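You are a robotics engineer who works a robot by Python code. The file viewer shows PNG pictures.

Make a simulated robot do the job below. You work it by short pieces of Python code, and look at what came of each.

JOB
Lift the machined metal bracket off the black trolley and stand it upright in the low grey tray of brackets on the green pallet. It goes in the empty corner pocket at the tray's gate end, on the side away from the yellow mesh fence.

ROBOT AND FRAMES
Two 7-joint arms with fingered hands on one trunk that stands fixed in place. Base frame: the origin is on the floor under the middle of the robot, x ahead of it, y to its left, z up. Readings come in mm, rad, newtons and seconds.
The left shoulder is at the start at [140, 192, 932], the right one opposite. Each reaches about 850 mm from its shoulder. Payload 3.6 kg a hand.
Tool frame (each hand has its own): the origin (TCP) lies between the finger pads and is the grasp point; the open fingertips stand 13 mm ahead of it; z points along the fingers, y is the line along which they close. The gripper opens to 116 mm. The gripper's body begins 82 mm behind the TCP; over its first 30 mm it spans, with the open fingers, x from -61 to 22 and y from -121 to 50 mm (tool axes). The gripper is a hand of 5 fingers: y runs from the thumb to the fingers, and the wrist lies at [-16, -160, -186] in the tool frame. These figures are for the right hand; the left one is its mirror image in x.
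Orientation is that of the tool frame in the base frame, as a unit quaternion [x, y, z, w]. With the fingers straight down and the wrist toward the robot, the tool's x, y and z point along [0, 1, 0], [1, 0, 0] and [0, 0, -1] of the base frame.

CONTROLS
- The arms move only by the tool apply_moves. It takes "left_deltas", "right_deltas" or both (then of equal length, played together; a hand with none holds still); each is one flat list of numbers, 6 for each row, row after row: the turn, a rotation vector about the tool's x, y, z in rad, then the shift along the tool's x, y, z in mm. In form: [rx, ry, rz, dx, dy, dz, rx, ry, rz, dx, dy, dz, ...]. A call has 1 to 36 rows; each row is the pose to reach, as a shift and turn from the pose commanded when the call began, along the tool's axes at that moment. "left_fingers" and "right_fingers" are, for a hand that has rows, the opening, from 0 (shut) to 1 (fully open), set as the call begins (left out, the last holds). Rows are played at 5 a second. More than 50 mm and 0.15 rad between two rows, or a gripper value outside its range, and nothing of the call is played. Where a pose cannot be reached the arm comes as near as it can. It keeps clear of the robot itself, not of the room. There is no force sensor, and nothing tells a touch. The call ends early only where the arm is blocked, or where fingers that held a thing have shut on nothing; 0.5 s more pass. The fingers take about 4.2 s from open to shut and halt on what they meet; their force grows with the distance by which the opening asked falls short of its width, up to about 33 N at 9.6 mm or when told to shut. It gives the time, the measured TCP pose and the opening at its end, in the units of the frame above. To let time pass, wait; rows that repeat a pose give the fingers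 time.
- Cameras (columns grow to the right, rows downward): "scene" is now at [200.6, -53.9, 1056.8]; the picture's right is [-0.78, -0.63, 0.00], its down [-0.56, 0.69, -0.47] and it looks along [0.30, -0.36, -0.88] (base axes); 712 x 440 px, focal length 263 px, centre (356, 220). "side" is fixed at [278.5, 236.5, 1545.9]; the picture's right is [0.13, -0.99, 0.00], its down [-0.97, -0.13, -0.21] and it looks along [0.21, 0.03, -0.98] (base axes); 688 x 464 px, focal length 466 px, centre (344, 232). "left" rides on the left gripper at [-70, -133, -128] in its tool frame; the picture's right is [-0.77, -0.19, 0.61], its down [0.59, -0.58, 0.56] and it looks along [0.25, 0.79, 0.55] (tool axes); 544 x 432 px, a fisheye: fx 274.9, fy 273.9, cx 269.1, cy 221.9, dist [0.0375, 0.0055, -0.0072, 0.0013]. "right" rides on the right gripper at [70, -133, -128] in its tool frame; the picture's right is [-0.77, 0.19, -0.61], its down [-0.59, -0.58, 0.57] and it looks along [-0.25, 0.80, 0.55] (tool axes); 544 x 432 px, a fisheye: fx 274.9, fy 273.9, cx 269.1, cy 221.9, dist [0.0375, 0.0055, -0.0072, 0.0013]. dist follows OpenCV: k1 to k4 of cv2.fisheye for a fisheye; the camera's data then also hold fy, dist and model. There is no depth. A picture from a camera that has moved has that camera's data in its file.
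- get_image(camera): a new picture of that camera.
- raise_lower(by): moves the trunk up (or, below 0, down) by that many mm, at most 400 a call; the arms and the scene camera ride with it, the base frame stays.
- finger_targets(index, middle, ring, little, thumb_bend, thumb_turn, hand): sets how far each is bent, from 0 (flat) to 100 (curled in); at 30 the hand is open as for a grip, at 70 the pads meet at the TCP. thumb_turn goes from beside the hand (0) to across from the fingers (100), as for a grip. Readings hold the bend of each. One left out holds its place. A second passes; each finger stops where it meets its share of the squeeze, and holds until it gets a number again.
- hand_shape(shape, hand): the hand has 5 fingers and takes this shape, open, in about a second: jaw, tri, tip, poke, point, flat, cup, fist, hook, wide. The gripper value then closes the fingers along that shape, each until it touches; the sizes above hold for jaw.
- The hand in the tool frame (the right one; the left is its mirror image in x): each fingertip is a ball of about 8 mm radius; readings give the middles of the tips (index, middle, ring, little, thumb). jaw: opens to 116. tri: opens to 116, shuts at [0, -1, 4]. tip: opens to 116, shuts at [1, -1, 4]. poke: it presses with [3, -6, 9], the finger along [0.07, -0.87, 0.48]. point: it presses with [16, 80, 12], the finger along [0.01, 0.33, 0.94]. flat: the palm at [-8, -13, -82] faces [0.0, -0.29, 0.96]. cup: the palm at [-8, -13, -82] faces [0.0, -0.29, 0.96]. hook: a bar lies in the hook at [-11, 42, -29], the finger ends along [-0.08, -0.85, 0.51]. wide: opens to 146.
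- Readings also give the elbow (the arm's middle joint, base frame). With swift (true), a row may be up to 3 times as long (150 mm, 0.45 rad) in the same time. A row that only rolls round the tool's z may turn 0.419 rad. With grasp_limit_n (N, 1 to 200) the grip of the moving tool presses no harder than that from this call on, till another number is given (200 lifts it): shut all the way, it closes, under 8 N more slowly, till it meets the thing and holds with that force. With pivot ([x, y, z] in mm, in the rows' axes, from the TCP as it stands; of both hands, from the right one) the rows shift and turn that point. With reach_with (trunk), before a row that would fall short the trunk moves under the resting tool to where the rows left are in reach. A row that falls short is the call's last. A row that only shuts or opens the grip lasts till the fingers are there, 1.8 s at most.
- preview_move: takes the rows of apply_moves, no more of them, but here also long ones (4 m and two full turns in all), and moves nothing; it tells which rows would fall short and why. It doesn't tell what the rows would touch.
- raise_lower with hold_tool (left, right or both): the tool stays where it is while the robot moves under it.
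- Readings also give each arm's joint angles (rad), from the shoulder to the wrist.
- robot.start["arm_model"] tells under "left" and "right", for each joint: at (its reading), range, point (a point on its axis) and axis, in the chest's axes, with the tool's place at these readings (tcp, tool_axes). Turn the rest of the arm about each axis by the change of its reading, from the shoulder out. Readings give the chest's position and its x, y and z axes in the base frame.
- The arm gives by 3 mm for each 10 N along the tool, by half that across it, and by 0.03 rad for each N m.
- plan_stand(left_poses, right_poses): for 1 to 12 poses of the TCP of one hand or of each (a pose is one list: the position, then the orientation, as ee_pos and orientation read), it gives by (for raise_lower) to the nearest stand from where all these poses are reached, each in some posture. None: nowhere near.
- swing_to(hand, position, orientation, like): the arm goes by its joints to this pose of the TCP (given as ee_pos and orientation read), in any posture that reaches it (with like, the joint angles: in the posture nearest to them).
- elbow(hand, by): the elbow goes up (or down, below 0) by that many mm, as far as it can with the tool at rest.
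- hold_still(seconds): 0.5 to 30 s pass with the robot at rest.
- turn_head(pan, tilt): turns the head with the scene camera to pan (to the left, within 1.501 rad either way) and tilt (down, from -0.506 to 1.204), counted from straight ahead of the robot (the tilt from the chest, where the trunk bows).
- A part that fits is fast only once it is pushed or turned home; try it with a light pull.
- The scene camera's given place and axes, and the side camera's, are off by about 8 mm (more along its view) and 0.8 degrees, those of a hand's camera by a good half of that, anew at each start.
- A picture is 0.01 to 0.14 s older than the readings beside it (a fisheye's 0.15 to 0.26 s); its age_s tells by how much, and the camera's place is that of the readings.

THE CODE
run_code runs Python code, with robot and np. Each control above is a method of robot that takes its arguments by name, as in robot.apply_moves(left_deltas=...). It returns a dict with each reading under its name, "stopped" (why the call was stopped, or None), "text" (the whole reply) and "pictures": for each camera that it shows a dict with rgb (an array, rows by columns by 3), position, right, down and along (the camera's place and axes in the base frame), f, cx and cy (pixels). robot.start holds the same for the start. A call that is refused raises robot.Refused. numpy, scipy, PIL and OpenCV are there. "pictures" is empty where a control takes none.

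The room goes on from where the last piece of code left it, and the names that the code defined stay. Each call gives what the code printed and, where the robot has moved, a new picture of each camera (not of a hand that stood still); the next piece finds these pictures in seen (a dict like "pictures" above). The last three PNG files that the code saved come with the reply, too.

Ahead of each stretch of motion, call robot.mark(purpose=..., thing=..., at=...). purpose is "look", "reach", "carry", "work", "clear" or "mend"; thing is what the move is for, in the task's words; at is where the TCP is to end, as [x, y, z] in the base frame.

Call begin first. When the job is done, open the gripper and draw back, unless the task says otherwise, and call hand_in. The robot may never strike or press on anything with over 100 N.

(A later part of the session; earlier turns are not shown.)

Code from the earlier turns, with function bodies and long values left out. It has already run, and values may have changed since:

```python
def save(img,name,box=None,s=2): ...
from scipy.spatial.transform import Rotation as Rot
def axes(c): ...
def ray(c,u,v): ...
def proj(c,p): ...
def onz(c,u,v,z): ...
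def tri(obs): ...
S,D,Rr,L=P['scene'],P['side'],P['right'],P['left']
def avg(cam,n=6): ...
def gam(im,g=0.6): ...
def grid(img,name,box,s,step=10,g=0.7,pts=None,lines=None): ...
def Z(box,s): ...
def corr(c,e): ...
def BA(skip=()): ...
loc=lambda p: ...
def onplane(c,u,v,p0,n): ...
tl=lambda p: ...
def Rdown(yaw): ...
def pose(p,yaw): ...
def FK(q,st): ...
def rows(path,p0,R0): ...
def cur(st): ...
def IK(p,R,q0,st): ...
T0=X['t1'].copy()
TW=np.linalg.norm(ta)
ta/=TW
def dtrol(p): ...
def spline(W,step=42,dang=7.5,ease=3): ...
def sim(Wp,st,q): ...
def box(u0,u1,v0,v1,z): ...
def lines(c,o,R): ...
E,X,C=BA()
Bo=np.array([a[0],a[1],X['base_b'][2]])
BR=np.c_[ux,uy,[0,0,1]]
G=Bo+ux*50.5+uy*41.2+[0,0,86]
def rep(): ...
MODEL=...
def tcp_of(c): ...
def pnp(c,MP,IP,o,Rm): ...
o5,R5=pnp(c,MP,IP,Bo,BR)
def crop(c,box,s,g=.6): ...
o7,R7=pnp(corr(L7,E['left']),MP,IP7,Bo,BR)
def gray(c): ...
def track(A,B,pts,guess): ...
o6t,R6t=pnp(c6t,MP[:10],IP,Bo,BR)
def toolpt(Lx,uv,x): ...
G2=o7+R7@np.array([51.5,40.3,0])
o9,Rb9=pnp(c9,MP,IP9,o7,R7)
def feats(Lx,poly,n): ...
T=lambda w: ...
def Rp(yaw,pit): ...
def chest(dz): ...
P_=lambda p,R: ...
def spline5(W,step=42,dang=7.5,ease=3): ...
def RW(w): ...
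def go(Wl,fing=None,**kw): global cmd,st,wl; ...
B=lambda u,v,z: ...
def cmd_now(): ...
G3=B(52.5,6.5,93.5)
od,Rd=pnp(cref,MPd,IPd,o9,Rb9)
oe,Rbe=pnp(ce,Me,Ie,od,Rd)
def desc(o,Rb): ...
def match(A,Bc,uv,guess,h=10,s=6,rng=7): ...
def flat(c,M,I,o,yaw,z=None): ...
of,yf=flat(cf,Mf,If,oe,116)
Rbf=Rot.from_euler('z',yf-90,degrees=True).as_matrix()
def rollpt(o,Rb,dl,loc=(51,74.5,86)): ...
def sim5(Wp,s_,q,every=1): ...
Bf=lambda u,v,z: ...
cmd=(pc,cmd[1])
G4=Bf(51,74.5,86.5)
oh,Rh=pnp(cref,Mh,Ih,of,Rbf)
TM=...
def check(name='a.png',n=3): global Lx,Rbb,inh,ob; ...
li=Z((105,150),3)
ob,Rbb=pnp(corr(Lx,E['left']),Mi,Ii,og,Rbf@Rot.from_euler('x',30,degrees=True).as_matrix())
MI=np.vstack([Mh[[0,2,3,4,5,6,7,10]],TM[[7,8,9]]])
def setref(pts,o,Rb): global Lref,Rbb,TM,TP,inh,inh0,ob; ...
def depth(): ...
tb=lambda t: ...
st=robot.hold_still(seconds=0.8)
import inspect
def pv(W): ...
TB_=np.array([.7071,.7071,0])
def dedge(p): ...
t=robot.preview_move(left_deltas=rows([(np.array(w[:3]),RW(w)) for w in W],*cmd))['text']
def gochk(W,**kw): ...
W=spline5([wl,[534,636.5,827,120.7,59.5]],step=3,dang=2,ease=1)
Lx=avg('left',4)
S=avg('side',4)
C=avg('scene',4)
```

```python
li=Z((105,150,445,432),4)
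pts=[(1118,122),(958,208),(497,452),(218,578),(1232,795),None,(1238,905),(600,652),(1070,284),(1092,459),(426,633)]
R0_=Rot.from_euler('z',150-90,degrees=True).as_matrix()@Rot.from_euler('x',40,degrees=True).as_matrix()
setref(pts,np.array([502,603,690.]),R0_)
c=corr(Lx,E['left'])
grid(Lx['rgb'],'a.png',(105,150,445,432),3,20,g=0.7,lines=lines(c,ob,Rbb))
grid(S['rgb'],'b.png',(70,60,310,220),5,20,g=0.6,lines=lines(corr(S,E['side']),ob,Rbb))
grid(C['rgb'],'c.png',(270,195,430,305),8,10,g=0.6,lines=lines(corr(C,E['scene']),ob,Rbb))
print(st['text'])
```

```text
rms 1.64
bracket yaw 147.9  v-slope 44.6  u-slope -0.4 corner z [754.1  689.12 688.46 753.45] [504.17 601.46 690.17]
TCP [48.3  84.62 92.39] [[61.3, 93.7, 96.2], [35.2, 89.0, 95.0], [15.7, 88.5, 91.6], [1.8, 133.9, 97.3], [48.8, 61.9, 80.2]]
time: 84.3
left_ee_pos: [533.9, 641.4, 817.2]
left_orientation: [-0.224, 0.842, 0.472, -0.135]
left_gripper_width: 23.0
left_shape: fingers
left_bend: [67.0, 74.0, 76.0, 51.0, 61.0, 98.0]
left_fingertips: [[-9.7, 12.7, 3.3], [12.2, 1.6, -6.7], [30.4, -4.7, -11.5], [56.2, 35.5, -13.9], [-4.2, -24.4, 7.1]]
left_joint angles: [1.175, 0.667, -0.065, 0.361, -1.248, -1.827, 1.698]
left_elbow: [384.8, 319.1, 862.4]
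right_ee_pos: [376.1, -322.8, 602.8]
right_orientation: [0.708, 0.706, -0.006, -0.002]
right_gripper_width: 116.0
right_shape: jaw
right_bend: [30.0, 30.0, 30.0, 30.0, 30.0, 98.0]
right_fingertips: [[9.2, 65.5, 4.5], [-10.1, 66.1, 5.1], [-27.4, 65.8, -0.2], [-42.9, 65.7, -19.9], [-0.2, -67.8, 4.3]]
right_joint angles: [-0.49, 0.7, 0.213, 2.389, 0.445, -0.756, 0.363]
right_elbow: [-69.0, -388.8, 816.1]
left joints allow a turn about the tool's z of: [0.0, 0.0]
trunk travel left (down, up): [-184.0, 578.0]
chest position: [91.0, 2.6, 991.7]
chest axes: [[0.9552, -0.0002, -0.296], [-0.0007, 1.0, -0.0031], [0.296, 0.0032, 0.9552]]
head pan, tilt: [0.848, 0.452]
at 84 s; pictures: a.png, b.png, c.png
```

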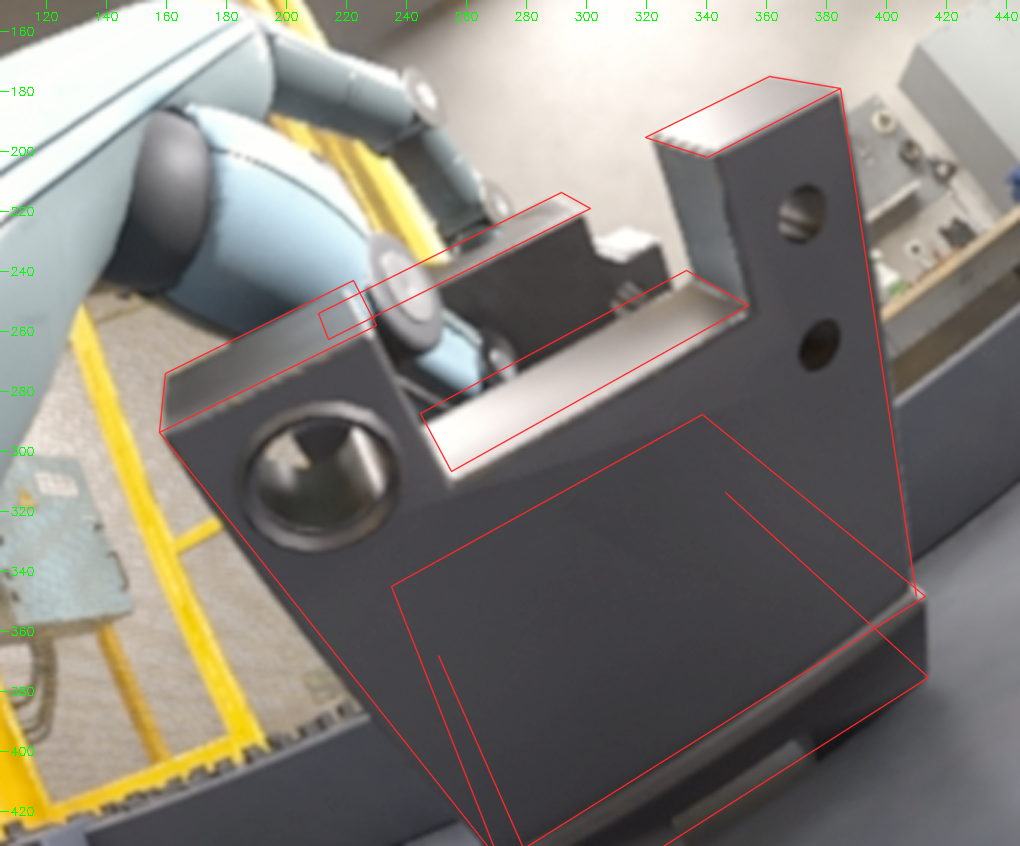

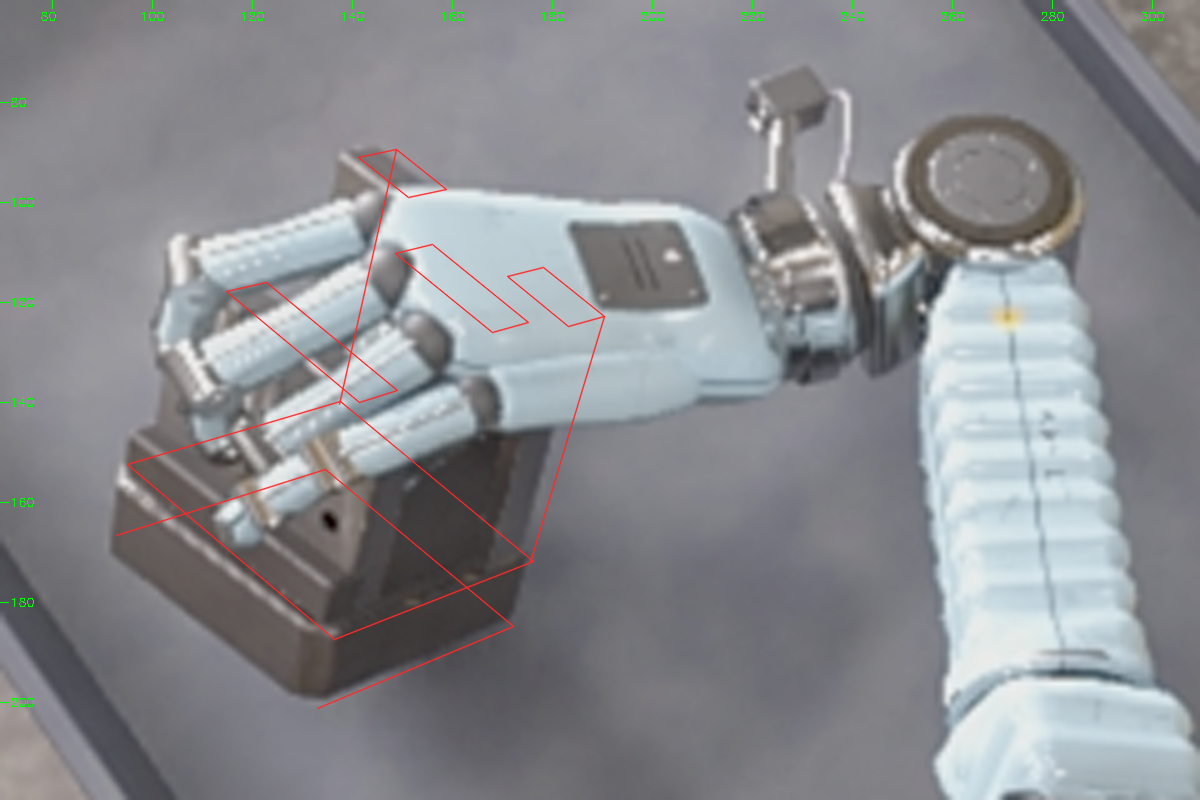

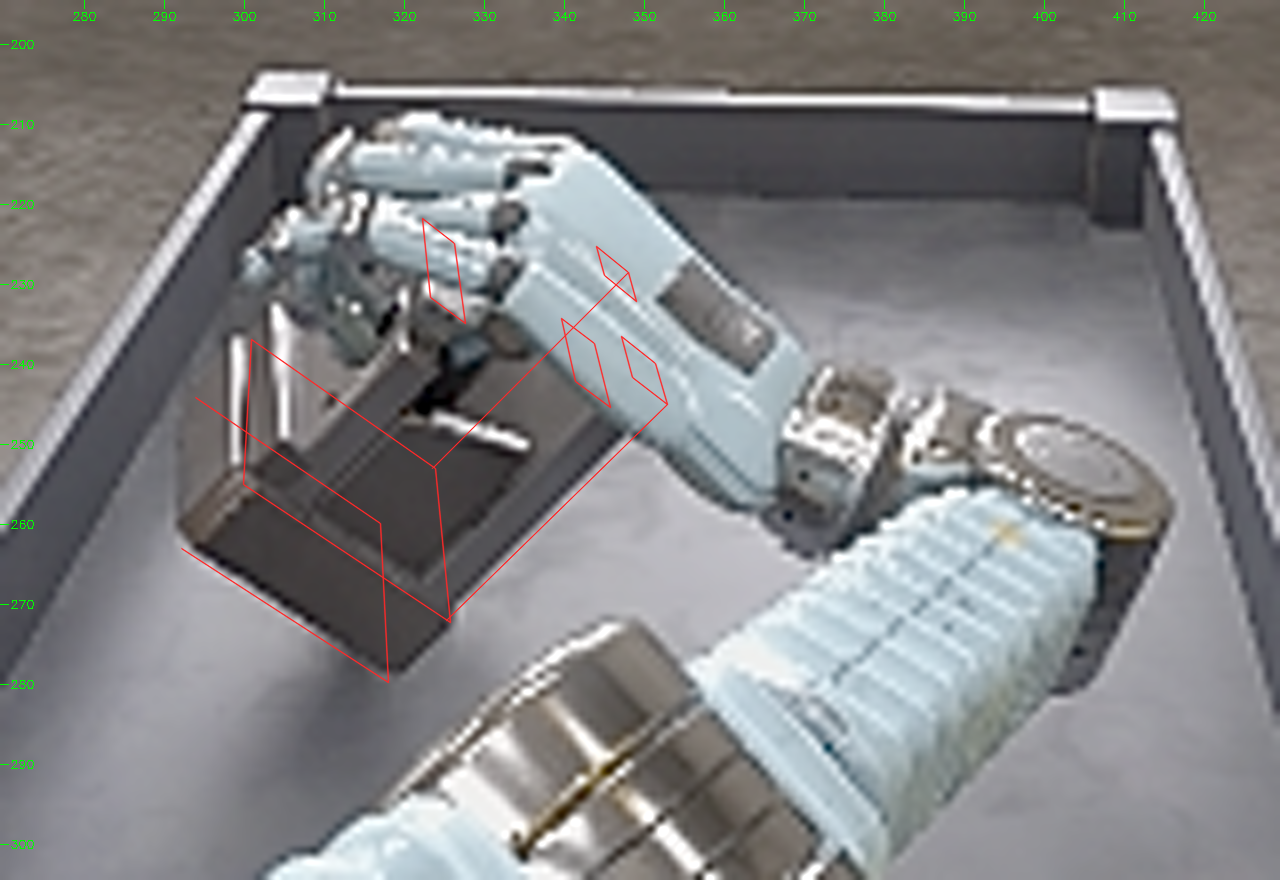

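```python
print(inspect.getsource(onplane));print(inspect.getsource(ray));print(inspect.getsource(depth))
p,R=tcp_of(Lx);c=corr(Lx,E['left'])
def toolpt(px,x):
    d=np.ravel(ray(c,*px)) if ray.__code__.co_argcount==3 else np.ravel(ray(c,px))
    o=(np.array(c['position'])-p)@R;d=d@R;t=(x-o[0])/d[0];q=o+t*d
    return q
for nm,px,xs in (('cmc',(162,212),(-10,-15,-20,-25)),('mcp',(240,246),(-10,-15,-20,-25)),('ip',(271,269),(-10,-15,-20)),('pip',(245,180),(-15,-20,-25)),('dip',(271,217),(-15,-20,-25))):
    for x in xs:
        q=toolpt(px,x);print(nm,q.round(1),'in bracket',((R@q+p-ob)@Rbb).round(1))
print('bracket axes in tool',(R.T@Rbb).round(2))
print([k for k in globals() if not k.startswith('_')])
Rr=avg('right',3);grid(Rr['rgb'],'a.png',(0,0,544,432),2,40)
grid(S['rgb'],'b.png',(420,160,688,420),5,20,g=0.6)
```

```text
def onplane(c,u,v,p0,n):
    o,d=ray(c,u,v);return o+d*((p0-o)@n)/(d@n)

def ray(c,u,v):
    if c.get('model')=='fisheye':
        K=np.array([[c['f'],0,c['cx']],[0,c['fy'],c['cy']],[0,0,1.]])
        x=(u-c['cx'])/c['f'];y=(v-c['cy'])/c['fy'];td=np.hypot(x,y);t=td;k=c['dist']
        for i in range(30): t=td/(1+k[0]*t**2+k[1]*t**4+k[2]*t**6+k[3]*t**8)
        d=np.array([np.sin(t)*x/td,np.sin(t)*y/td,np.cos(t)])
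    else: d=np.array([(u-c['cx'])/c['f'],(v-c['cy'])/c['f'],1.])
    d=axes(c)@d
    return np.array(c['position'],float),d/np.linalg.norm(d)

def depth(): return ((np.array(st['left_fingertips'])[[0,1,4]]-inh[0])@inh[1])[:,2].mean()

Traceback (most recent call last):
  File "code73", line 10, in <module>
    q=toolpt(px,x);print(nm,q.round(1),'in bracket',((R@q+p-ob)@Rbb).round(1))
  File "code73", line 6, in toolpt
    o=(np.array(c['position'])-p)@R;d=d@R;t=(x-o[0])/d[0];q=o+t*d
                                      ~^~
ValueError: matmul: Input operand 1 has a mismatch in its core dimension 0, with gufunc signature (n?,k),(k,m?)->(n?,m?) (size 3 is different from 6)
at 84 s; pictures: none, as the robot has not moved
```

```python
def toolpt(px,x):
    o,d=ray(c,*px);o=(o-p)@R;d=d@R;return o+(x-o[0])/d[0]*d
for nm,px,xs in (('cmc',(162,212),(-10,-15,-20,-25)),('mcp',(240,246),(-10,-15,-20,-25)),('mcp top',(232,227),(-15,-20)),('mcp bot',(247,266),(-15,-20)),('ip',(271,269),(-10,-15,-20)),('pip',(245,180),(-15,-20,-25)),('dip',(271,217),(-15,-20,-25))):
    for x in xs:
        q=toolpt(px,x);print(nm,q.round(1),'in bracket',((R@q+p-ob)@Rbb).round(1))
print('bracket axes in tool',(R.T@Rbb).round(2))
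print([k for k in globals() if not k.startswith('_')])
Rr=avg('right',3);grid(Rr['rgb'],'a.png',(0,0,544,432),2,40)
grid(S['rgb'],'b.png',(420,160,688,420),5,20,g=0.6)
import os;print(os.getcwd(),sorted(os.listdir('.'))[:200])
```

```text
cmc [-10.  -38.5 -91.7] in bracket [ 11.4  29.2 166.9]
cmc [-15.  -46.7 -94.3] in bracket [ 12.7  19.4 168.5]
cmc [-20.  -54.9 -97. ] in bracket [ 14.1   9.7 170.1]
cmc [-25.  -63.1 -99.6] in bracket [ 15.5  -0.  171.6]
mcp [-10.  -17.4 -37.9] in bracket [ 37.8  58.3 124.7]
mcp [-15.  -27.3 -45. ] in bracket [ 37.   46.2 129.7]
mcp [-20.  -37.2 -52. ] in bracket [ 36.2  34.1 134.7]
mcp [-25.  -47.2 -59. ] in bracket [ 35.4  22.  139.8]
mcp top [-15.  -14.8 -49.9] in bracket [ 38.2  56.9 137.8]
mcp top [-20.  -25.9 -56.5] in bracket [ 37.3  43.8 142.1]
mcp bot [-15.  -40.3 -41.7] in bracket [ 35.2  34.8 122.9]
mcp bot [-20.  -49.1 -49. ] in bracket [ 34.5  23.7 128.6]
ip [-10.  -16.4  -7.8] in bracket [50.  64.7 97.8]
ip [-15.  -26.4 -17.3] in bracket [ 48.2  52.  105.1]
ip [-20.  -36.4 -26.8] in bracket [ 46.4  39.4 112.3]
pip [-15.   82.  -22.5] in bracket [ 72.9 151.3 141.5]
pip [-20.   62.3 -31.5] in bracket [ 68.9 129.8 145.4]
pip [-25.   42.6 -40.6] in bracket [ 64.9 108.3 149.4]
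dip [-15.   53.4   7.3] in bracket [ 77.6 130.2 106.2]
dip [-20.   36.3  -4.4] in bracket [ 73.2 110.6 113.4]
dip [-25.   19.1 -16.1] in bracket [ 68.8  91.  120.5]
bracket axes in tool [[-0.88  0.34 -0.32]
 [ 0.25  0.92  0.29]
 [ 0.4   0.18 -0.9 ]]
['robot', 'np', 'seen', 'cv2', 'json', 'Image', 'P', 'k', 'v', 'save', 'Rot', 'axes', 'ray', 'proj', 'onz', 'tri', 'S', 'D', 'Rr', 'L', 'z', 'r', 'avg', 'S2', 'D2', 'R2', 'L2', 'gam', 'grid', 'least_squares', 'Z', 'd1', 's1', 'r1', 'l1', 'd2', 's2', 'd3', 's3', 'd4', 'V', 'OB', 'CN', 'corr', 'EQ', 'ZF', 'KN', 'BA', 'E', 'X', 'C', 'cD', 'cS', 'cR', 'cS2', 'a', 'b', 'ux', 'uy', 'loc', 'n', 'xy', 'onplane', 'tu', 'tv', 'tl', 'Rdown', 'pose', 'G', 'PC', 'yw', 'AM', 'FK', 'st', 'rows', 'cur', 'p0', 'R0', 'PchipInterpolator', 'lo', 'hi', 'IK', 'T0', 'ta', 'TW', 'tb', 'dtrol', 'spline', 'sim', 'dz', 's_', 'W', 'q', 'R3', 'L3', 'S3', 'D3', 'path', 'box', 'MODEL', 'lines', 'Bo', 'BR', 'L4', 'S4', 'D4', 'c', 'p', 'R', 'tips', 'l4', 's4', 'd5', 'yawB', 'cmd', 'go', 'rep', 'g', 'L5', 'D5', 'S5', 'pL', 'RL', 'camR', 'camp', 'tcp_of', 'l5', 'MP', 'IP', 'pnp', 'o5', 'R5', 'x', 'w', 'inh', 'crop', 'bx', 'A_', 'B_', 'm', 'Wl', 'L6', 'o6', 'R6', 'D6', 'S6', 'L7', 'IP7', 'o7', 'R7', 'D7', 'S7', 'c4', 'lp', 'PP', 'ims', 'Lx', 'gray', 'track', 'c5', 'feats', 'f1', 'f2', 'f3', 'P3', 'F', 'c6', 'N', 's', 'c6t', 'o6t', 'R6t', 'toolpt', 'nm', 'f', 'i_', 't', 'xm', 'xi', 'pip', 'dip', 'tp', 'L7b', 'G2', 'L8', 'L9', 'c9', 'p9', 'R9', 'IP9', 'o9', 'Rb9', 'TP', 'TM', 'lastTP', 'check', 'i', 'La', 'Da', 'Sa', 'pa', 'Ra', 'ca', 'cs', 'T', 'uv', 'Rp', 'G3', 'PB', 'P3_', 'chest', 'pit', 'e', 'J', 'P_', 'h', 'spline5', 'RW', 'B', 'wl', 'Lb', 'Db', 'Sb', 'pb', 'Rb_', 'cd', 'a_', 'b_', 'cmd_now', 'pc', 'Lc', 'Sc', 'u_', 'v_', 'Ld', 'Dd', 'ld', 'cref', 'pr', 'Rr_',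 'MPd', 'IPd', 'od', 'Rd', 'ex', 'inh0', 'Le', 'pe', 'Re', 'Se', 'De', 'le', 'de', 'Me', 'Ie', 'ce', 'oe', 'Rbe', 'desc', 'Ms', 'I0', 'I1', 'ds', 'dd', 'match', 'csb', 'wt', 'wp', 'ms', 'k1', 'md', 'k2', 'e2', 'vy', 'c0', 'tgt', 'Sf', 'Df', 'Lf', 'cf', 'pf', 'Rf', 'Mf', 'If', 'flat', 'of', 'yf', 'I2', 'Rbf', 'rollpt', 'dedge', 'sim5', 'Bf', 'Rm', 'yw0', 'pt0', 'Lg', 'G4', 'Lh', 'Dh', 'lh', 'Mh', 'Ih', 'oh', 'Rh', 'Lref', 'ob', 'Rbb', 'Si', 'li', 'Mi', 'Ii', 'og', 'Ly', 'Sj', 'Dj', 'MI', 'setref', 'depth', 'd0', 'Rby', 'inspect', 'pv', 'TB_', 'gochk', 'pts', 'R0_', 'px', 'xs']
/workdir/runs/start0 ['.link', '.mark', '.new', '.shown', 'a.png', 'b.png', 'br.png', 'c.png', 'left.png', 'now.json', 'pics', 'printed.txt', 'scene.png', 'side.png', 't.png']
at 84 s; pictures: a.png, b.png
```

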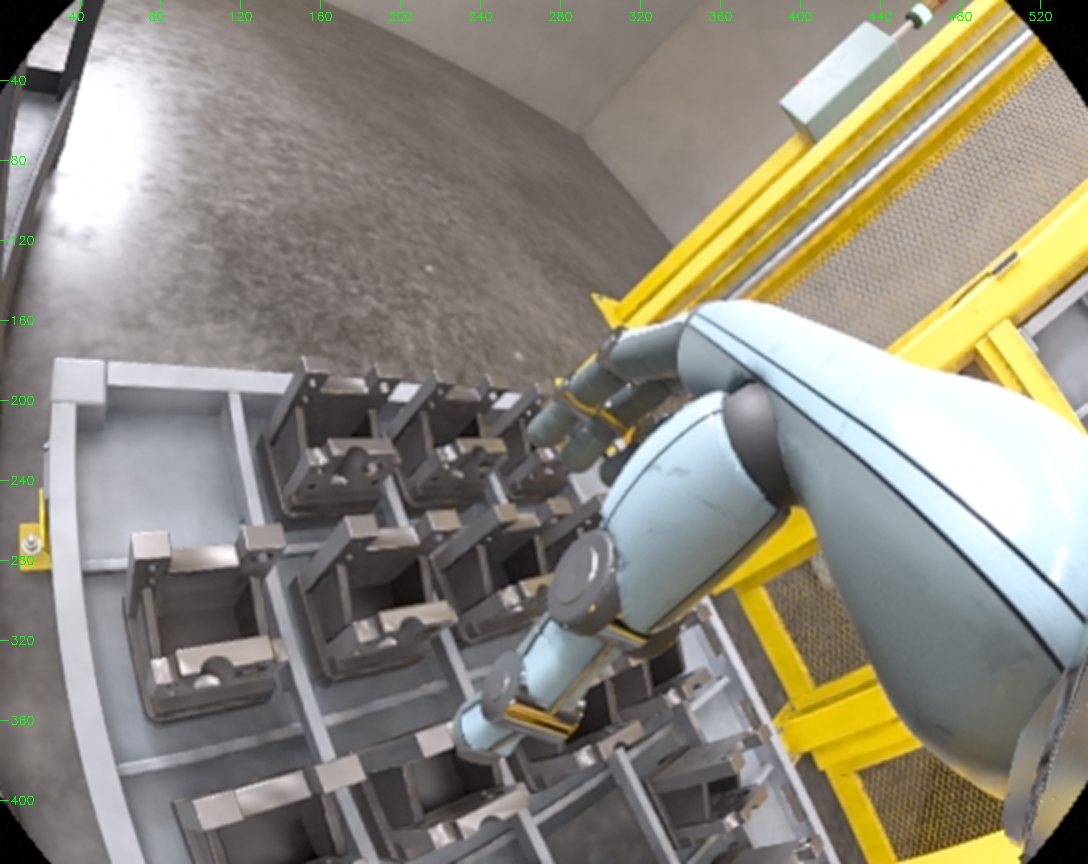

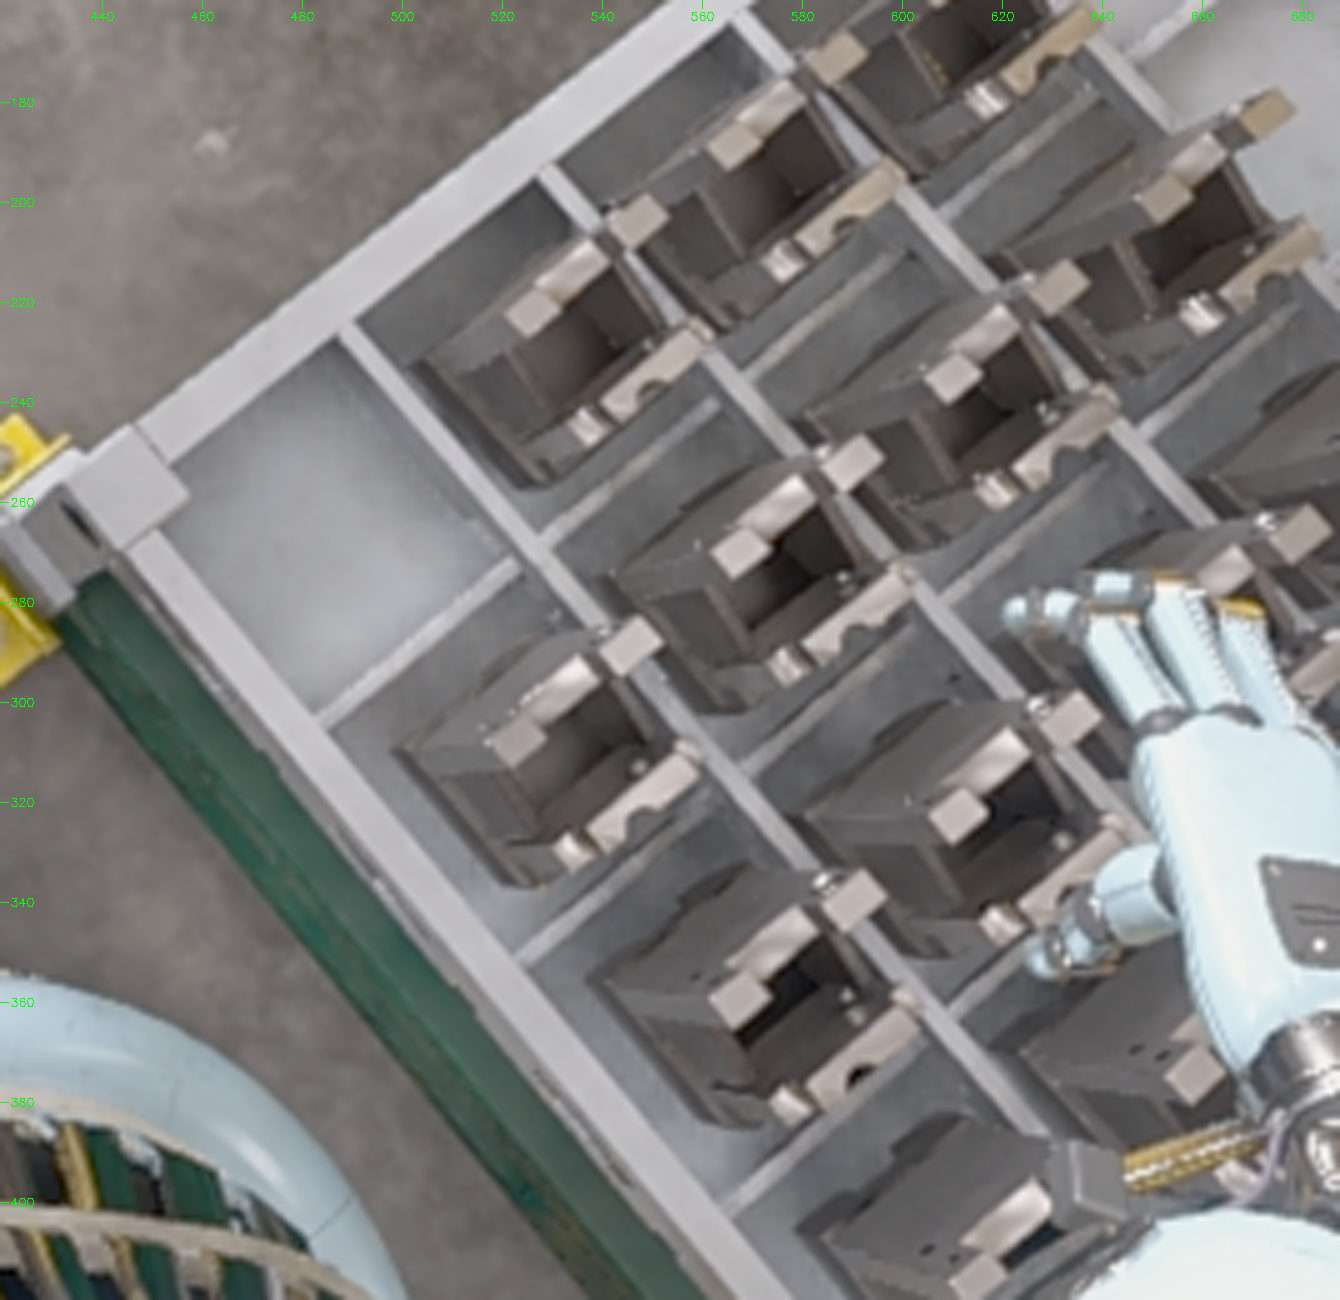

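```python
# ledge height from the scene and side pictures
cC=corr(C,E['scene']);cS_=corr(S,E['side']);zc=Z((270,195,430,305),8);zs=Z((70,60,310,220),5)
for nm,pc_,ps_ in (('base B bottom',(180,522),(325,697)),('base B top',(247,470),(335,630)),('ledge top',(291,440),(332,590)),('A bottom',(395,672),(512,612))):
    print(nm,((onplane(cC,*zc(*pc_),ob,Rbb[:,0])-ob)@Rbb).round(1),((onplane(cS_,*zs(*ps_),ob,Rbb[:,0])-ob)@Rbb).round(1),((onplane(cS_,*zs(*ps_),ob+90*Rbb[:,1],Rbb[:,1])-ob)@Rbb).round(1))
for nm,pc_ in (('wall top A',(528,445)),('wall top B',(432,412)),('wall foot A',(420,570)),('wall foot B',(318,505))):
    print(nm,[((onplane(cC,*zc(*pc_),ob+uu*Rbb[:,0],Rbb[:,0])-ob)@Rbb).round(1).tolist() for uu in (5,10,15,20)])
W=np.linspace(wl,[535.5,635,834,120.7,62],4)[1:]
robot.mark(purpose='carry',thing='machined metal bracket',at=[535.5,635,834])
if gochk(W):
    check();print(st['chest axes'])
```

```text
base B bottom [ 0.  97.8  8.2] [-0.  88.5  4.1] [-1.2 90.   5.8]
base B top [-0.  93.5 37.9] [ 0.  91.5 37.4] [ 1.2 90.  35.8]
ledge top [ 0.  89.7 56. ] [ 0.  97.2 58.1] [ 6.3 90.  50.2]
A bottom [ 0.  -0.5  4.9] [-0.   1.7  8.4] [-64.3  90.   97.3]
wall top A [[5.0, 23.9, 102.4], [10.0, 21.4, 100.4], [15.0, 19.0, 98.5], [20.0, 16.5, 96.5]]
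wall top B [[5.0, 58.2, 91.6], [10.0, 56.1, 89.5], [15.0, 53.9, 87.5], [20.0, 51.7, 85.4]]
wall foot A [[5.0, 18.9, 40.7], [10.0, 16.4, 38.3], [15.0, 13.9, 35.8], [20.0, 11.4, 33.3]]
wall foot B [[5.0, 64.0, 39.4], [10.0, 61.9, 36.9], [15.0, 59.8, 34.5], [20.0, 57.7, 32.0]]
{'stopped': None, 'time': 85.5, 'left_ee_pos': [537.5, 639.5, 826.3], 'left_orientation': [-0.221, 0.831, 0.492, -0.14], 'left_gripper_width': 22.5, 'left_shape': 'fingers', 'left_bend': [67.0, 74.0, 76.0, 51.0, 61.0, 97.0], 'left_fingertips': [[-9.7, 12.7, 3.3], [12.6, 1.5, -5.5], [29.1, -5.5, -13.2], [56.2, 35.5, -13.9], [-4.9, -25.4, 6.9]], 'left_joint angles': [1.237, 0.675, -0.209, 0.236, -1.154, -1.827, 1.763], 'left_elbow': [393.9, 315.8, 878.2], "left joints allow a turn about the tool's z of": [0.0, 0.0], 'chest position': [90.8, 2.2, 991.5]}
cost 14.6 sag [ 0.27  5.24 -9.5 ] rot [ 0.52 -0.07  0.83] TCP in bracket [ 46.81  82.99 107.14] turn in hand [-5.55  5.5   3.3 ]
tips [[59.8, 90.8, 113.1], [34.0, 88.3, 107.7], [14.7, 87.3, 105.3], [2.8, 134.4, 112.6], [47.5, 60.3, 92.9]]
bracket yaw 153.6  v-slope 41.3  u-slope -0.7 corner z [749.86 688.8  687.61 748.67] [507.14 600.33 689.79]
[[0.9552, -0.0007, -0.2961], [-0.0001, 1.0, -0.0027], [0.2961, 0.0026, 0.9552]]
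at 85 s; pictures: scene, left, side, a.png
```

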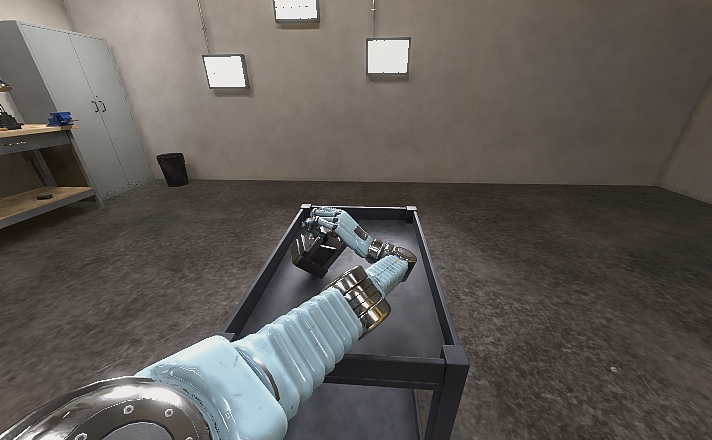

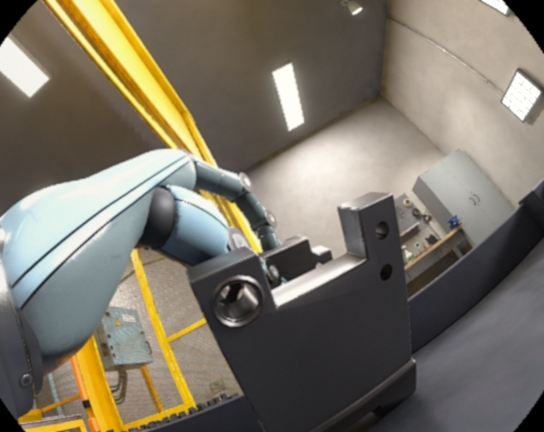

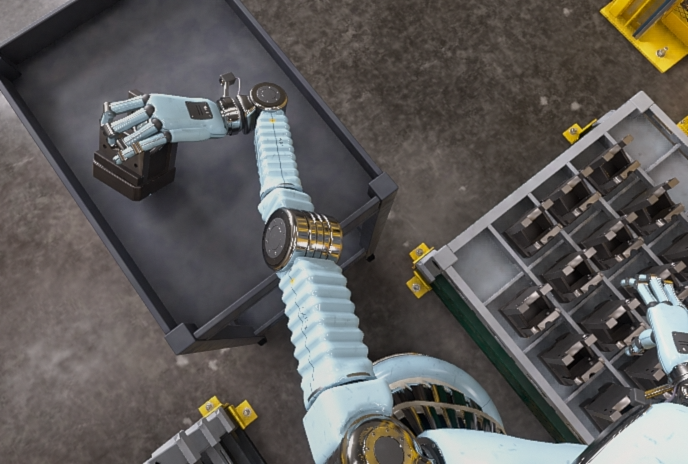

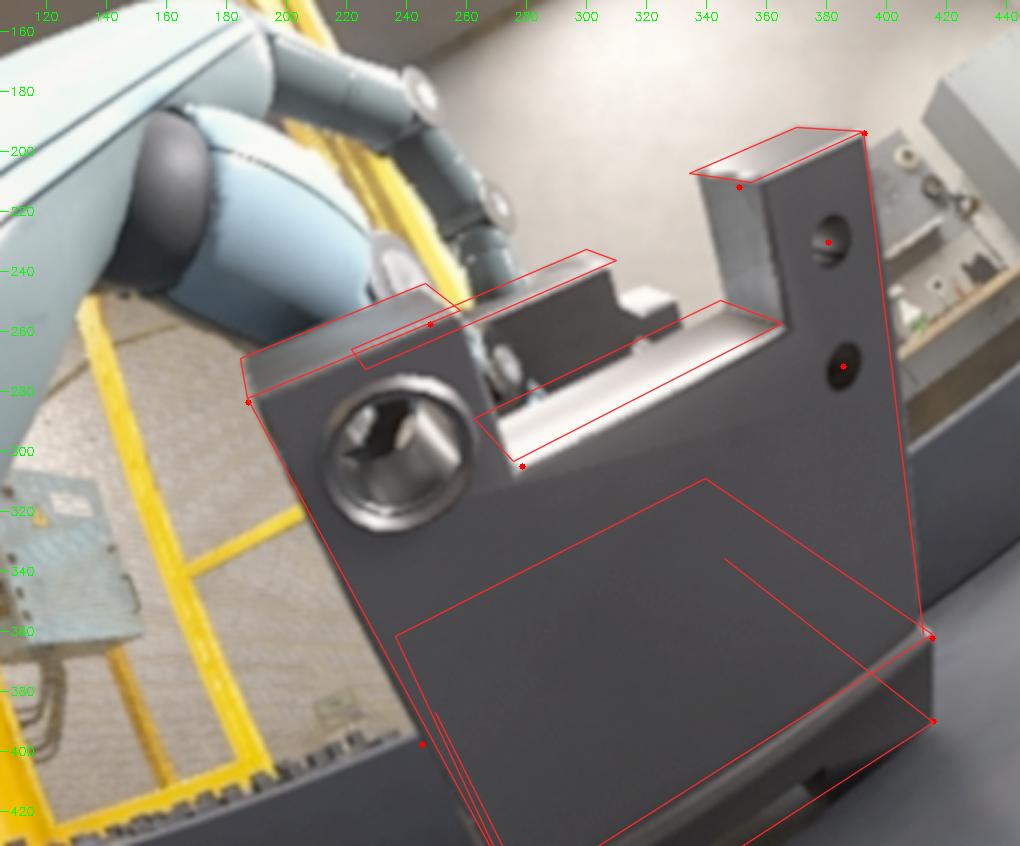

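```python
np.set_printoptions(precision=4,suppress=True,linewidth=170)
Cn=avg('scene',3)
for k_ in list(globals()):
    v_=globals()[k_]
    if isinstance(v_,dict) and 'rgb' in v_ and 'position' in v_ and k_[0] in 'DCL' and not k_.startswith('c'):
        if v_['rgb'].shape[1]==712:
            A=np.array([v_['right'],v_['down'],v_['along']]);print(k_,np.array(v_['position']),'right.z',A[0,2],'along',A[2])
        elif v_['rgb'].shape[1]==544:
            p_,R_=tcp_of(v_);print('     ',k_,p_.round(1),'y',R_[:,1].round(2))
print(G,G2,G3,G4)
print(robot.start['text'][:3000])
```

```text
L [587.7 111.8 645.7] y [1. 0. 0.]
      L2 [587.7 111.8 645.7] y [1. 0. 0.]
C [ 198.2   79.5 1166.8] right.z 0.0001 along [ 0.5932  0.6741 -0.4401]
      L3 [588.8 112.1 823.9] y [1. 0. 0.]
      L4 [515.2 696.9 877. ] y [-0.27  0.96  0.  ]
      L5 [512.  691.4 776.5] y [-0.28  0.96  0.03]
      L6 [511.8 683.  785.4] y [-0.28  0.96  0.01]
      L7 [517.3 674.  839.7] y [-0.26  0.97  0.  ]
      Lx [535.8 640.2 824.5] y [-0.23  0.42  0.88]
      L7b [517.7 673.9 839.8] y [-0.26  0.97  0.  ]
      L8 [510.8 678.3 790.5] y [-0.32  0.95  0.  ]
      L9 [512.3 678.  792.5] y [-0.31  0.95  0.01]
      La [511.2 679.9 824.7] y [-0.32  0.95  0.  ]
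      Lb [525.  649.  861.6] y [-0.28  0.82  0.51]
      Lc [523.6 648.6 785.1] y [-0.28  0.82  0.5 ]
      Ld [523.9 649.3 779.4] y [-0.28  0.82  0.5 ]
      Le [530.  646.2 817.3] y [-0.27  0.8   0.53]
      Lf [525.5 649.2 822.5] y [-0.28  0.78  0.56]
      Lg [500.4 703.1 774.9] y [-0.47  0.88  0.08]
      Lh [497.3 706.9 771.8] y [-0.47  0.88  0.09]
      Lref [534.  640.7 815.1] y [-0.25  0.45  0.86]
      Ly [531.6 650.2 816. ] y [-0.35  0.63  0.69]
Cn [ 198.    78.9 1166.6] right.z 0.0001 along [ 0.5938  0.6739 -0.4395]
[509.4218 696.9233 774.3351] [511.261  680.0841 792.7   ] [524.6014 648.5958 781.9808] [498.4121 705.7501 774.5   ]
time: 0.0
left_ee_pos: [587.7, 111.8, 645.7]
left_orientation: [0.707, 0.708, 0.0, 0.001]
left_gripper_width: 116.2
left_shape: jaw
left_bend: [30.0, 30.0, 30.0, 30.0, 30.0, 98.0]
left_fingertips: [[-9.8, 66.5, 4.6], [10.1, 66.6, 4.7], [28.5, 66.1, 0.5], [43.8, 66.2, -19.5], [-0.3, -67.0, 3.7]]
left_joint angles: [0.609, 0.227, -0.168, 2.255, -0.052, -1.644, 0.372]
left_elbow: [239.0, 234.8, 641.9]
right_ee_pos: [373.6, -324.7, 552.1]
right_orientation: [0.707, 0.707, 0.001, -0.001]
right_gripper_width: 116.0
right_shape: jaw
right_bend: [30.0, 30.0, 30.0, 30.0, 30.0, 98.0]
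right_fingertips: [[9.2, 65.5, 4.5], [-10.1, 66.1, 5.1], [-27.4, 65.8, -0.2], [-42.9, 65.7, -19.9], [-0.2, -67.8, 4.3]]
right_joint angles: [-0.541, 0.756, 0.222, 2.419, 0.375, -0.656, 0.476]
right_elbow: [-64.2, -402.2, 796.7]
trunk travel left (down, up): [-132.0, 630.0]
chest position: [109.4, -0.5, 938.9]
chest axes: [[0.9314, 0.0001, -0.3641], [0.0, 1.0, 0.0002], [0.3641, -0.0002, 0.9314]]
head pan, tilt: [-0.888, 1.082]
at 85 s; pictures: none, as the robot has not moved
```

```python
for k_ in list(globals()):
    v_=globals()[k_]
    if isinstance(v_,dict) and 'rgb' in v_ and 'position' in v_ and k_[0] in 'SC':
        if v_['rgb'].shape[1]==712:
            A=np.array([v_['right'],v_['down'],v_['along']]);print(k_,np.array(v_['position']),'right.z',A[0,2],'along',A[2],'tilt mrad %.1f'%(1000*np.arcsin(-A[2,2])))
for nm,(o_,R_) in dict(start=(Bo,BR),p5=(o5,R5),p6=(o6t,R6t),p7=(o7,R7),p9=(o9,Rb9),d=(od,Rd),e=(oe,Rbe),f=(of,Rbf),h=(oh,Rh)).items():
    print(nm,end=' ');desc(o_,R_)
# compliance implied by a joint-spring model
def jac(q,s_):
    p,R,_=FK(q,s_);J=np.zeros((6,7))
    for i in range(7):
        d=np.zeros(7);d[i]=1e-4;p2,R2,_=FK(q+d,s_);J[:3,i]=(p2-p)/1e-4/1000;J[3:,i]=Rot.from_matrix(R2@R.T).as_rotvec()/1e-4
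    return J
print(jac(np.array(robot.start['left_joint angles']),robot.start).round(3))
print(jac(np.array([1.126, 0.665, -0.002, 0.45, -1.206, -1.815, 1.662]),st).round(3))
```

```text
S2 [ 224.    75.8 1112.5] right.z -0.0004 along [ 0.5948  0.6751 -0.4365] tilt mrad 451.7
C [ 198.2   79.5 1166.8] right.z 0.0001 along [ 0.5932  0.6741 -0.4401] tilt mrad 455.7
S3 [ 137.2   75.9 1301.1] right.z -0.0002 along [ 0.5948  0.6751 -0.4365] tilt mrad 451.7
S4 [ 137.4   76.2 1300.6] right.z -0.0001 along [ 0.5947  0.6751 -0.4366] tilt mrad 451.8
S5 [ 137.6   74.3 1300.7] right.z -0.0011 along [ 0.5956  0.6748 -0.4357] tilt mrad 450.8
S6 [ 139.6   80.2 1299.9] right.z 0.0004 along [ 0.5926  0.6747 -0.44  ] tilt mrad 455.6
S7 [ 137.4   76.1 1300.6] right.z -0.0002 along [ 0.5948  0.675  -0.4366] tilt mrad 451.8
Sa [ 137.4   76.1 1300.6] right.z -0.0001 along [ 0.5949  0.6749 -0.4366] tilt mrad 451.8
Sb [ 137.4   76.1 1300.6] right.z -0.0001 along [ 0.5948  0.675  -0.4366] tilt mrad 451.8
Sc [ 160.1   78.3 1248.8] right.z -0.0003 along [ 0.5944  0.6737 -0.4392] tilt mrad 454.7
Se [ 160.1   78.3 1248.8] right.z -0.0003 along [ 0.5944  0.6737 -0.4392] tilt mrad 454.7
Sf [ 157.1   75.8 1249.2] right.z 0.0 along [ 0.5942  0.6759 -0.4359] tilt mrad 451.0
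Si [ 193.1   75.3 1169.3] right.z 0.0006 along [ 0.5948  0.676  -0.4349] tilt mrad 449.9
Sj [ 195.3   76.  1168.9] right.z -0.0002 along [ 0.5952  0.6745 -0.4367] tilt mrad 451.9
Cn [ 198.    78.9 1166.6] right.z 0.0001 along [ 0.5938  0.6739 -0.4395] tilt mrad 455.0
start bracket yaw 106.3  v-slope 0.0  u-slope 0.0 corner z [688.3351 688.3351 688.3351 688.3351] [472.5155 643.2053 688.3351]
p5 bracket yaw 107.0  v-slope -0.1  u-slope -0.4 corner z [688.163  688.2439 687.5579 687.477 ] [472.5459 637.4419 688.2426]
p6 bracket yaw 108.5  v-slope -2.0  u-slope -0.4 corner z [687.098  690.4033 689.6966 686.3912] [472.6142 627.3832 690.3497]
p7 bracket yaw 109.2  v-slope 0.3  u-slope -0.6 corner z [688.6022 688.1837 687.0717 687.4902] [475.8916 625.0822 688.1904]
p9 bracket yaw 109.1  v-slope 0.3  u-slope -0.6 corner z [689.4986 688.9764 687.9403 688.4625] [476.0402 625.4257 688.9849]
d bracket yaw 109.2  v-slope -0.1  u-slope -0.5 corner z [688.2257 688.3354 687.4034 687.2937] [475.8337 625.8625 688.3337]
e bracket yaw 116.1  v-slope -7.3  u-slope 1.1 corner z [697.9732 709.7548 711.7596 699.978 ] [493.1955 611.3651 709.5638]
f bracket yaw 118.7  v-slope 0.0  u-slope 0.0 corner z [688. 688. 688. 688.] [489.4196 615.9147 688.    ]
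h bracket yaw 118.7  v-slope 0.0  u-slope -0.2 corner z [687.0851 687.0615 686.6502 686.6738] [488.9939 615.7601 687.0619]
[[ 0.27   0.065  0.124 -0.036 -0.08   0.169  0.011]
 [-0.157  0.369  0.36  -0.08  -0.224 -0.089 -0.031]
 [ 0.44  -0.     0.096  0.356 -0.049  0.153  0.012]
 [-0.108  0.963 -0.239 -0.285 -0.568 -0.244 -0.742]
 [-0.955 -0.169 -0.172 -0.929  0.364 -0.931 -0.001]
 [-0.275  0.211  0.956 -0.238 -0.738 -0.271  0.67 ]]
[[ 0.328 -0.264 -0.145  0.205 -0.041  0.216  0.029]
 [-0.134  0.408  0.064 -0.066 -0.002  0.11   0.013]
 [ 0.355  0.408 -0.145  0.188 -0.239 -0.033  0.015]
 [-0.087  0.666 -0.723  0.181 -0.941 -0.202  0.491]
 [-0.956 -0.265 -0.458 -0.848 -0.297  0.108 -0.849]
 [-0.28   0.697  0.517 -0.498  0.162 -0.973 -0.196]]
at 85 s; pictures: none, as the robot has not moved
```

```python
np.set_printoptions(precision=2,suppress=True,linewidth=170)
from scipy.spatial.transform import Slerp
def rv(ax,deg): return Rot.from_rotvec(np.array(ax,float)/np.linalg.norm(ax)*np.radians(deg)).as_matrix()
def goP(pth,fing=None,dry=False,**kw):
    global cmd,st
    r_=rows(pth,*cmd);t=robot.preview_move(left_deltas=r_)['text']
    if dry or not t.startswith('every row'): print(t[:700]);return False
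    k={} if fing is None else dict(left_fingers=fing)
    st=robot.apply_moves(left_deltas=r_,**k,**kw);cmd=pth[-1] if st['stopped'] is None else cur(st);rep();return True
def gauge():
    c_=avg('scene',2);print('gauge %.1f'%(1000*np.arcsin(-c_['along'][2])-451.8),'side %.1f'%(1000*c_['right'][2]),np.array(c_['position']),st['chest axes'][2])
pm,Rm_=tcp_of(Lx);e0=ob+Rbb@[0,-1.5,0];ua=Rbb[:,0].copy();ua[2]=0
tp=np.array(st['left_fingertips']);pin=(tp[4]+tp[:3].mean(0))/2
off=cmd[0]-pm;dR=Rot.from_matrix(Rm_.T@cmd[1]).as_rotvec()
def rollpose(dl,b):
    Q=rv(ua,dl-41.3);Rr2=Q@rv(ua,-6*(1-b))@Rm_
    pc_=e0+Q@(pm+Rm_@pin-e0)
    return pc_-Rr2@pin+off*b,Rr2@Rot.from_rotvec(dR*b).as_matrix()
pth=[rollpose(d_,b_) for d_,b_ in [(41.3,.65),(41,.3),(39.5,0),(37,0),(33.5,0),(30,0),(26.5,0),(23,0),(19.5,0),(16.5,0),(14,0),(13,0)]]
print(np.array([p_ for p_,_ in pth]))
robot.mark(purpose='mend',thing='machined metal bracket',at=pth[-1][0].round().tolist())
if goP(pth): check();gauge()
```

```text
[[535.26 637.   830.59]
 [534.38 639.3  827.2 ]
 [530.99 642.55 824.35]
 [525.66 645.13 824.3 ]
 [518.22 648.73 823.81]
 [510.83 652.31 822.81]
 [503.5  655.86 821.31]
 [496.26 659.36 819.32]
 [489.15 662.8  816.84]
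 [483.18 665.69 814.33]
 [478.29 668.06 811.98]
 [476.37 668.99 810.97]]
{'stopped': None, 'time': 88.4, 'left_ee_pos': [476.6, 669.3, 805.9], 'left_orientation': [-0.323, 0.896, 0.301, 0.056], 'left_gripper_width': 21.0, 'left_shape': 'fingers', 'left_bend': [66.0, 73.0, 76.0, 51.0, 61.0, 98.0], 'left_fingertips': [[-11.1, 12.9, 3.9], [13.4, 3.4, -6.2], [29.1, -5.5, -13.2], [56.2, 35.5, -13.9], [-5.3, -21.7, 5.7]], 'left_joint angles': [0.86, 0.695, 0.325, 1.134, -1.068, -1.869, 1.581], 'left_elbow': [311.1, 360.2, 807.5], "left joints allow a turn about the tool's z of": [2.967, -0.349], 'chest position': [88.9, 0.0, 992.0]}
cost 27.3 sag [ 1.   -0.41 -6.66] rot [0.28 0.26 0.31] TCP in bracket [51.17 92.81 88.23] turn in hand [3.26 7.75 7.35]
tips [[66.1, 100.0, 93.6], [38.5, 101.1, 88.3], [19.6, 99.2, 84.6], [11.3, 147.7, 84.3], [51.3, 71.4, 79.8]]
bracket yaw 157.9  v-slope 15.8  u-slope -1.9 corner z [720.62 695.49 692.18 717.3 ] [517.99 593.65 695.9 ]
gauge 1.1 side 0.1 [ 196.3   77.2 1167.4] [0.2942, 0.001, 0.9557]
at 88 s; pictures: scene, left, side, a.png
```

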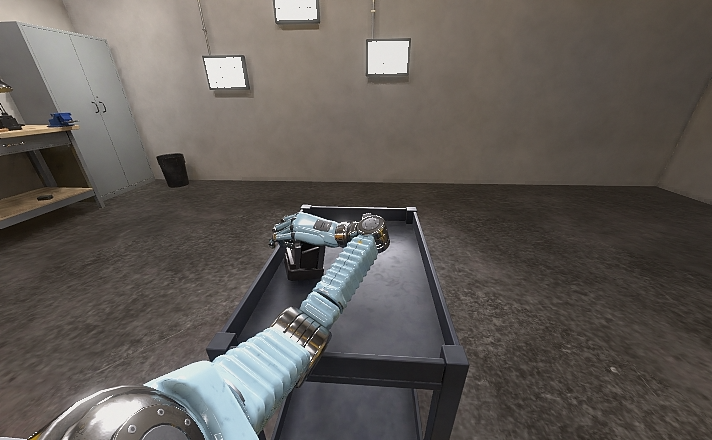

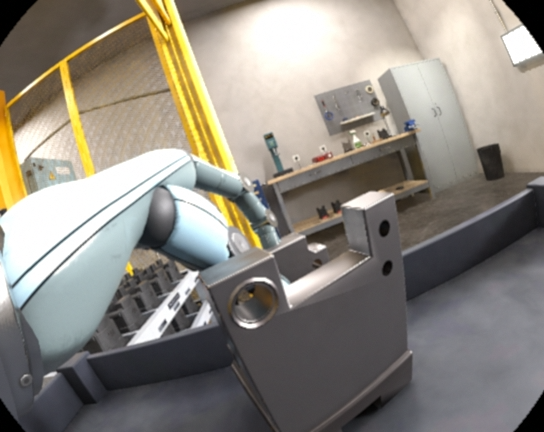

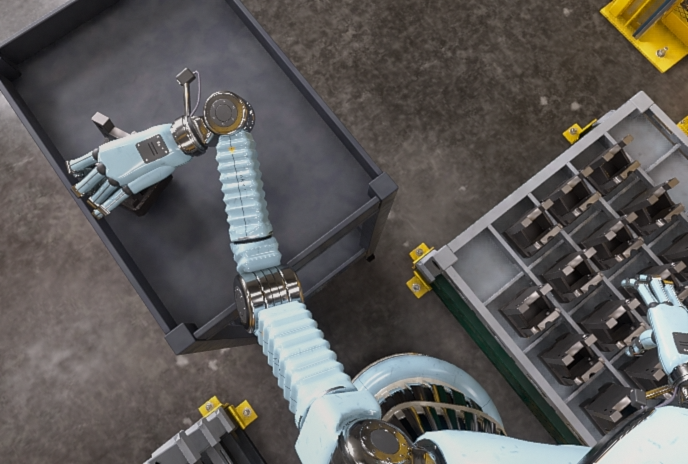

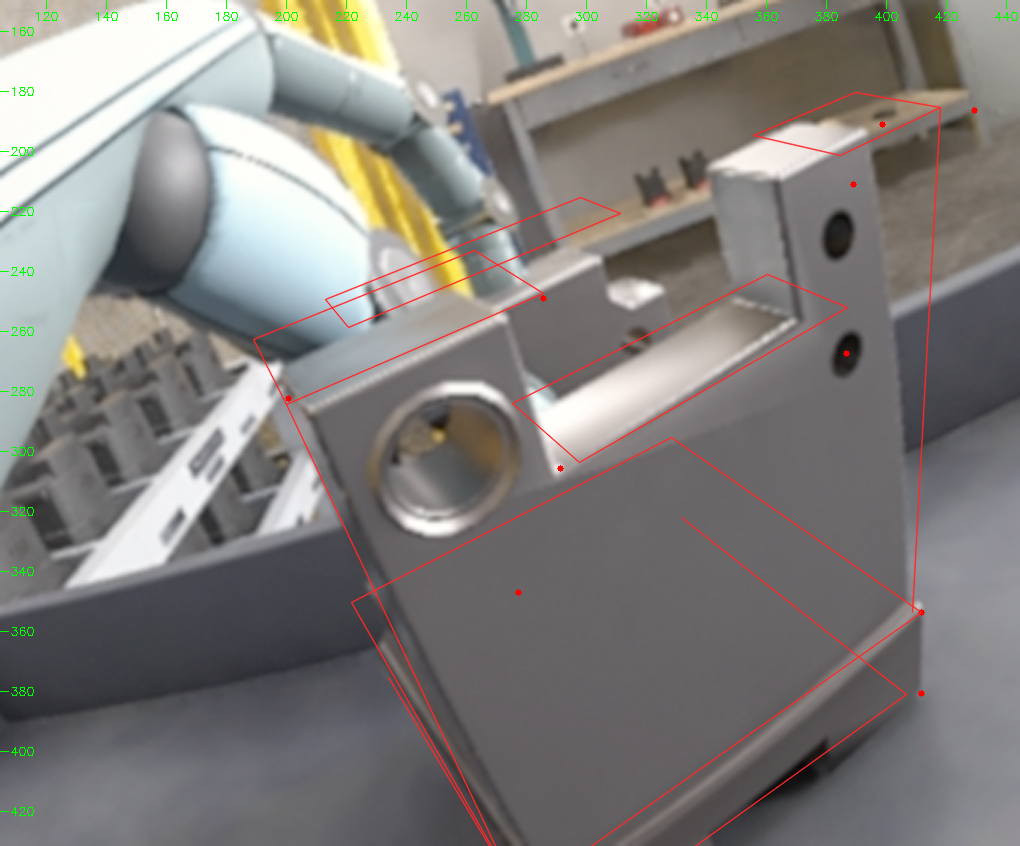

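```python
li=Z((105,150,445,432),3)
pts=[(868,131),(780,178),(505,320),(312,410),(921,606),None,(922,693),(558,476),(838,234),(846,354),(444,459)]
setref(pts,np.array([507,600,690.]),rv([0,0,1],63)@rv([1,0,0],11))
D=avg('side',3);cD=corr(D,E['side'])
rail=[[T0*[1,1,0]+ta*a_+TB_*b_+[0,0,z_] for b_ in (0,700)] for a_,z_ in ((0,742),(18,742),(18,688),(TW-18,688),(TW,742))]+[[T0*[1,1,0]+ta*a_+TB_*b_+[0,0,z_] for a_ in (0,TW)] for b_,z_ in ((0,742),(18,742))]
grid(D['rgb'],'b.png',(0,0,420,370),3,20,g=0.6,lines=lines(cD,ob,Rbb)+[proj(cD,np.array(r_)) for r_ in rail])
grid(Lx['rgb'],'a.png',(105,150,445,432),3,20,g=0.7,lines=lines(corr(Lx,E['left']),ob,Rbb))
print(robot.start['arm_model']['right'])
```

```text
rms 1.53
bracket yaw 159.0  v-slope 9.1  u-slope -0.0 corner z [700.97 686.3  686.21 700.88] [519.78 600.06 686.54]
TCP [ 48.66  82.04 106.15] [[63.9, 88.4, 111.9], [36.2, 90.5, 107.6], [17.1, 89.3, 104.2], [9.8, 137.6, 109.8], [48.1, 61.7, 95.3]]
{'at': [-0.54158, 0.7559, 0.22201, 2.41955, 0.37455, -0.65607, 0.47578], 'range': [[-1.15192, 2.96706], [-0.40143, 2.56563], [-2.56563, 2.56563], [0.03491, 2.51327], [-2.86234, 2.86234], [-2.00713, 2.00713], [-3.00197, 3.00197]], 'point': [[19.7, -124.4, 0.1], [9.3, -191.6, 2.8], [-34.0, -252.2, -53.8], [-109.2, -402.9, -195.9], [-12.8, -396.5, -194.1], [169.9, -341.8, -149.4], [221.3, -341.8, -168.8]], 'axis': [[-0.0002, -0.9553, 0.2957], [-0.8571, 0.1525, 0.4921], [-0.4627, -0.648, -0.605], [0.0323, -0.6943, 0.7189], [0.9327, 0.2794, 0.2279], [0.1615, -0.8888, 0.4288], [0.9358, -0.0001, -0.3526]], 'slides': [False, False, False, False, False, False, False], 'tcp': [386.8, -325.6, -264.7], 'tool_axes': [[0.0001, 1.0, -0.0002], [0.9314, 0.0, 0.3641], [0.3641, -0.0002, -0.9314]]}
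at 88 s; pictures: b.png, a.png
```

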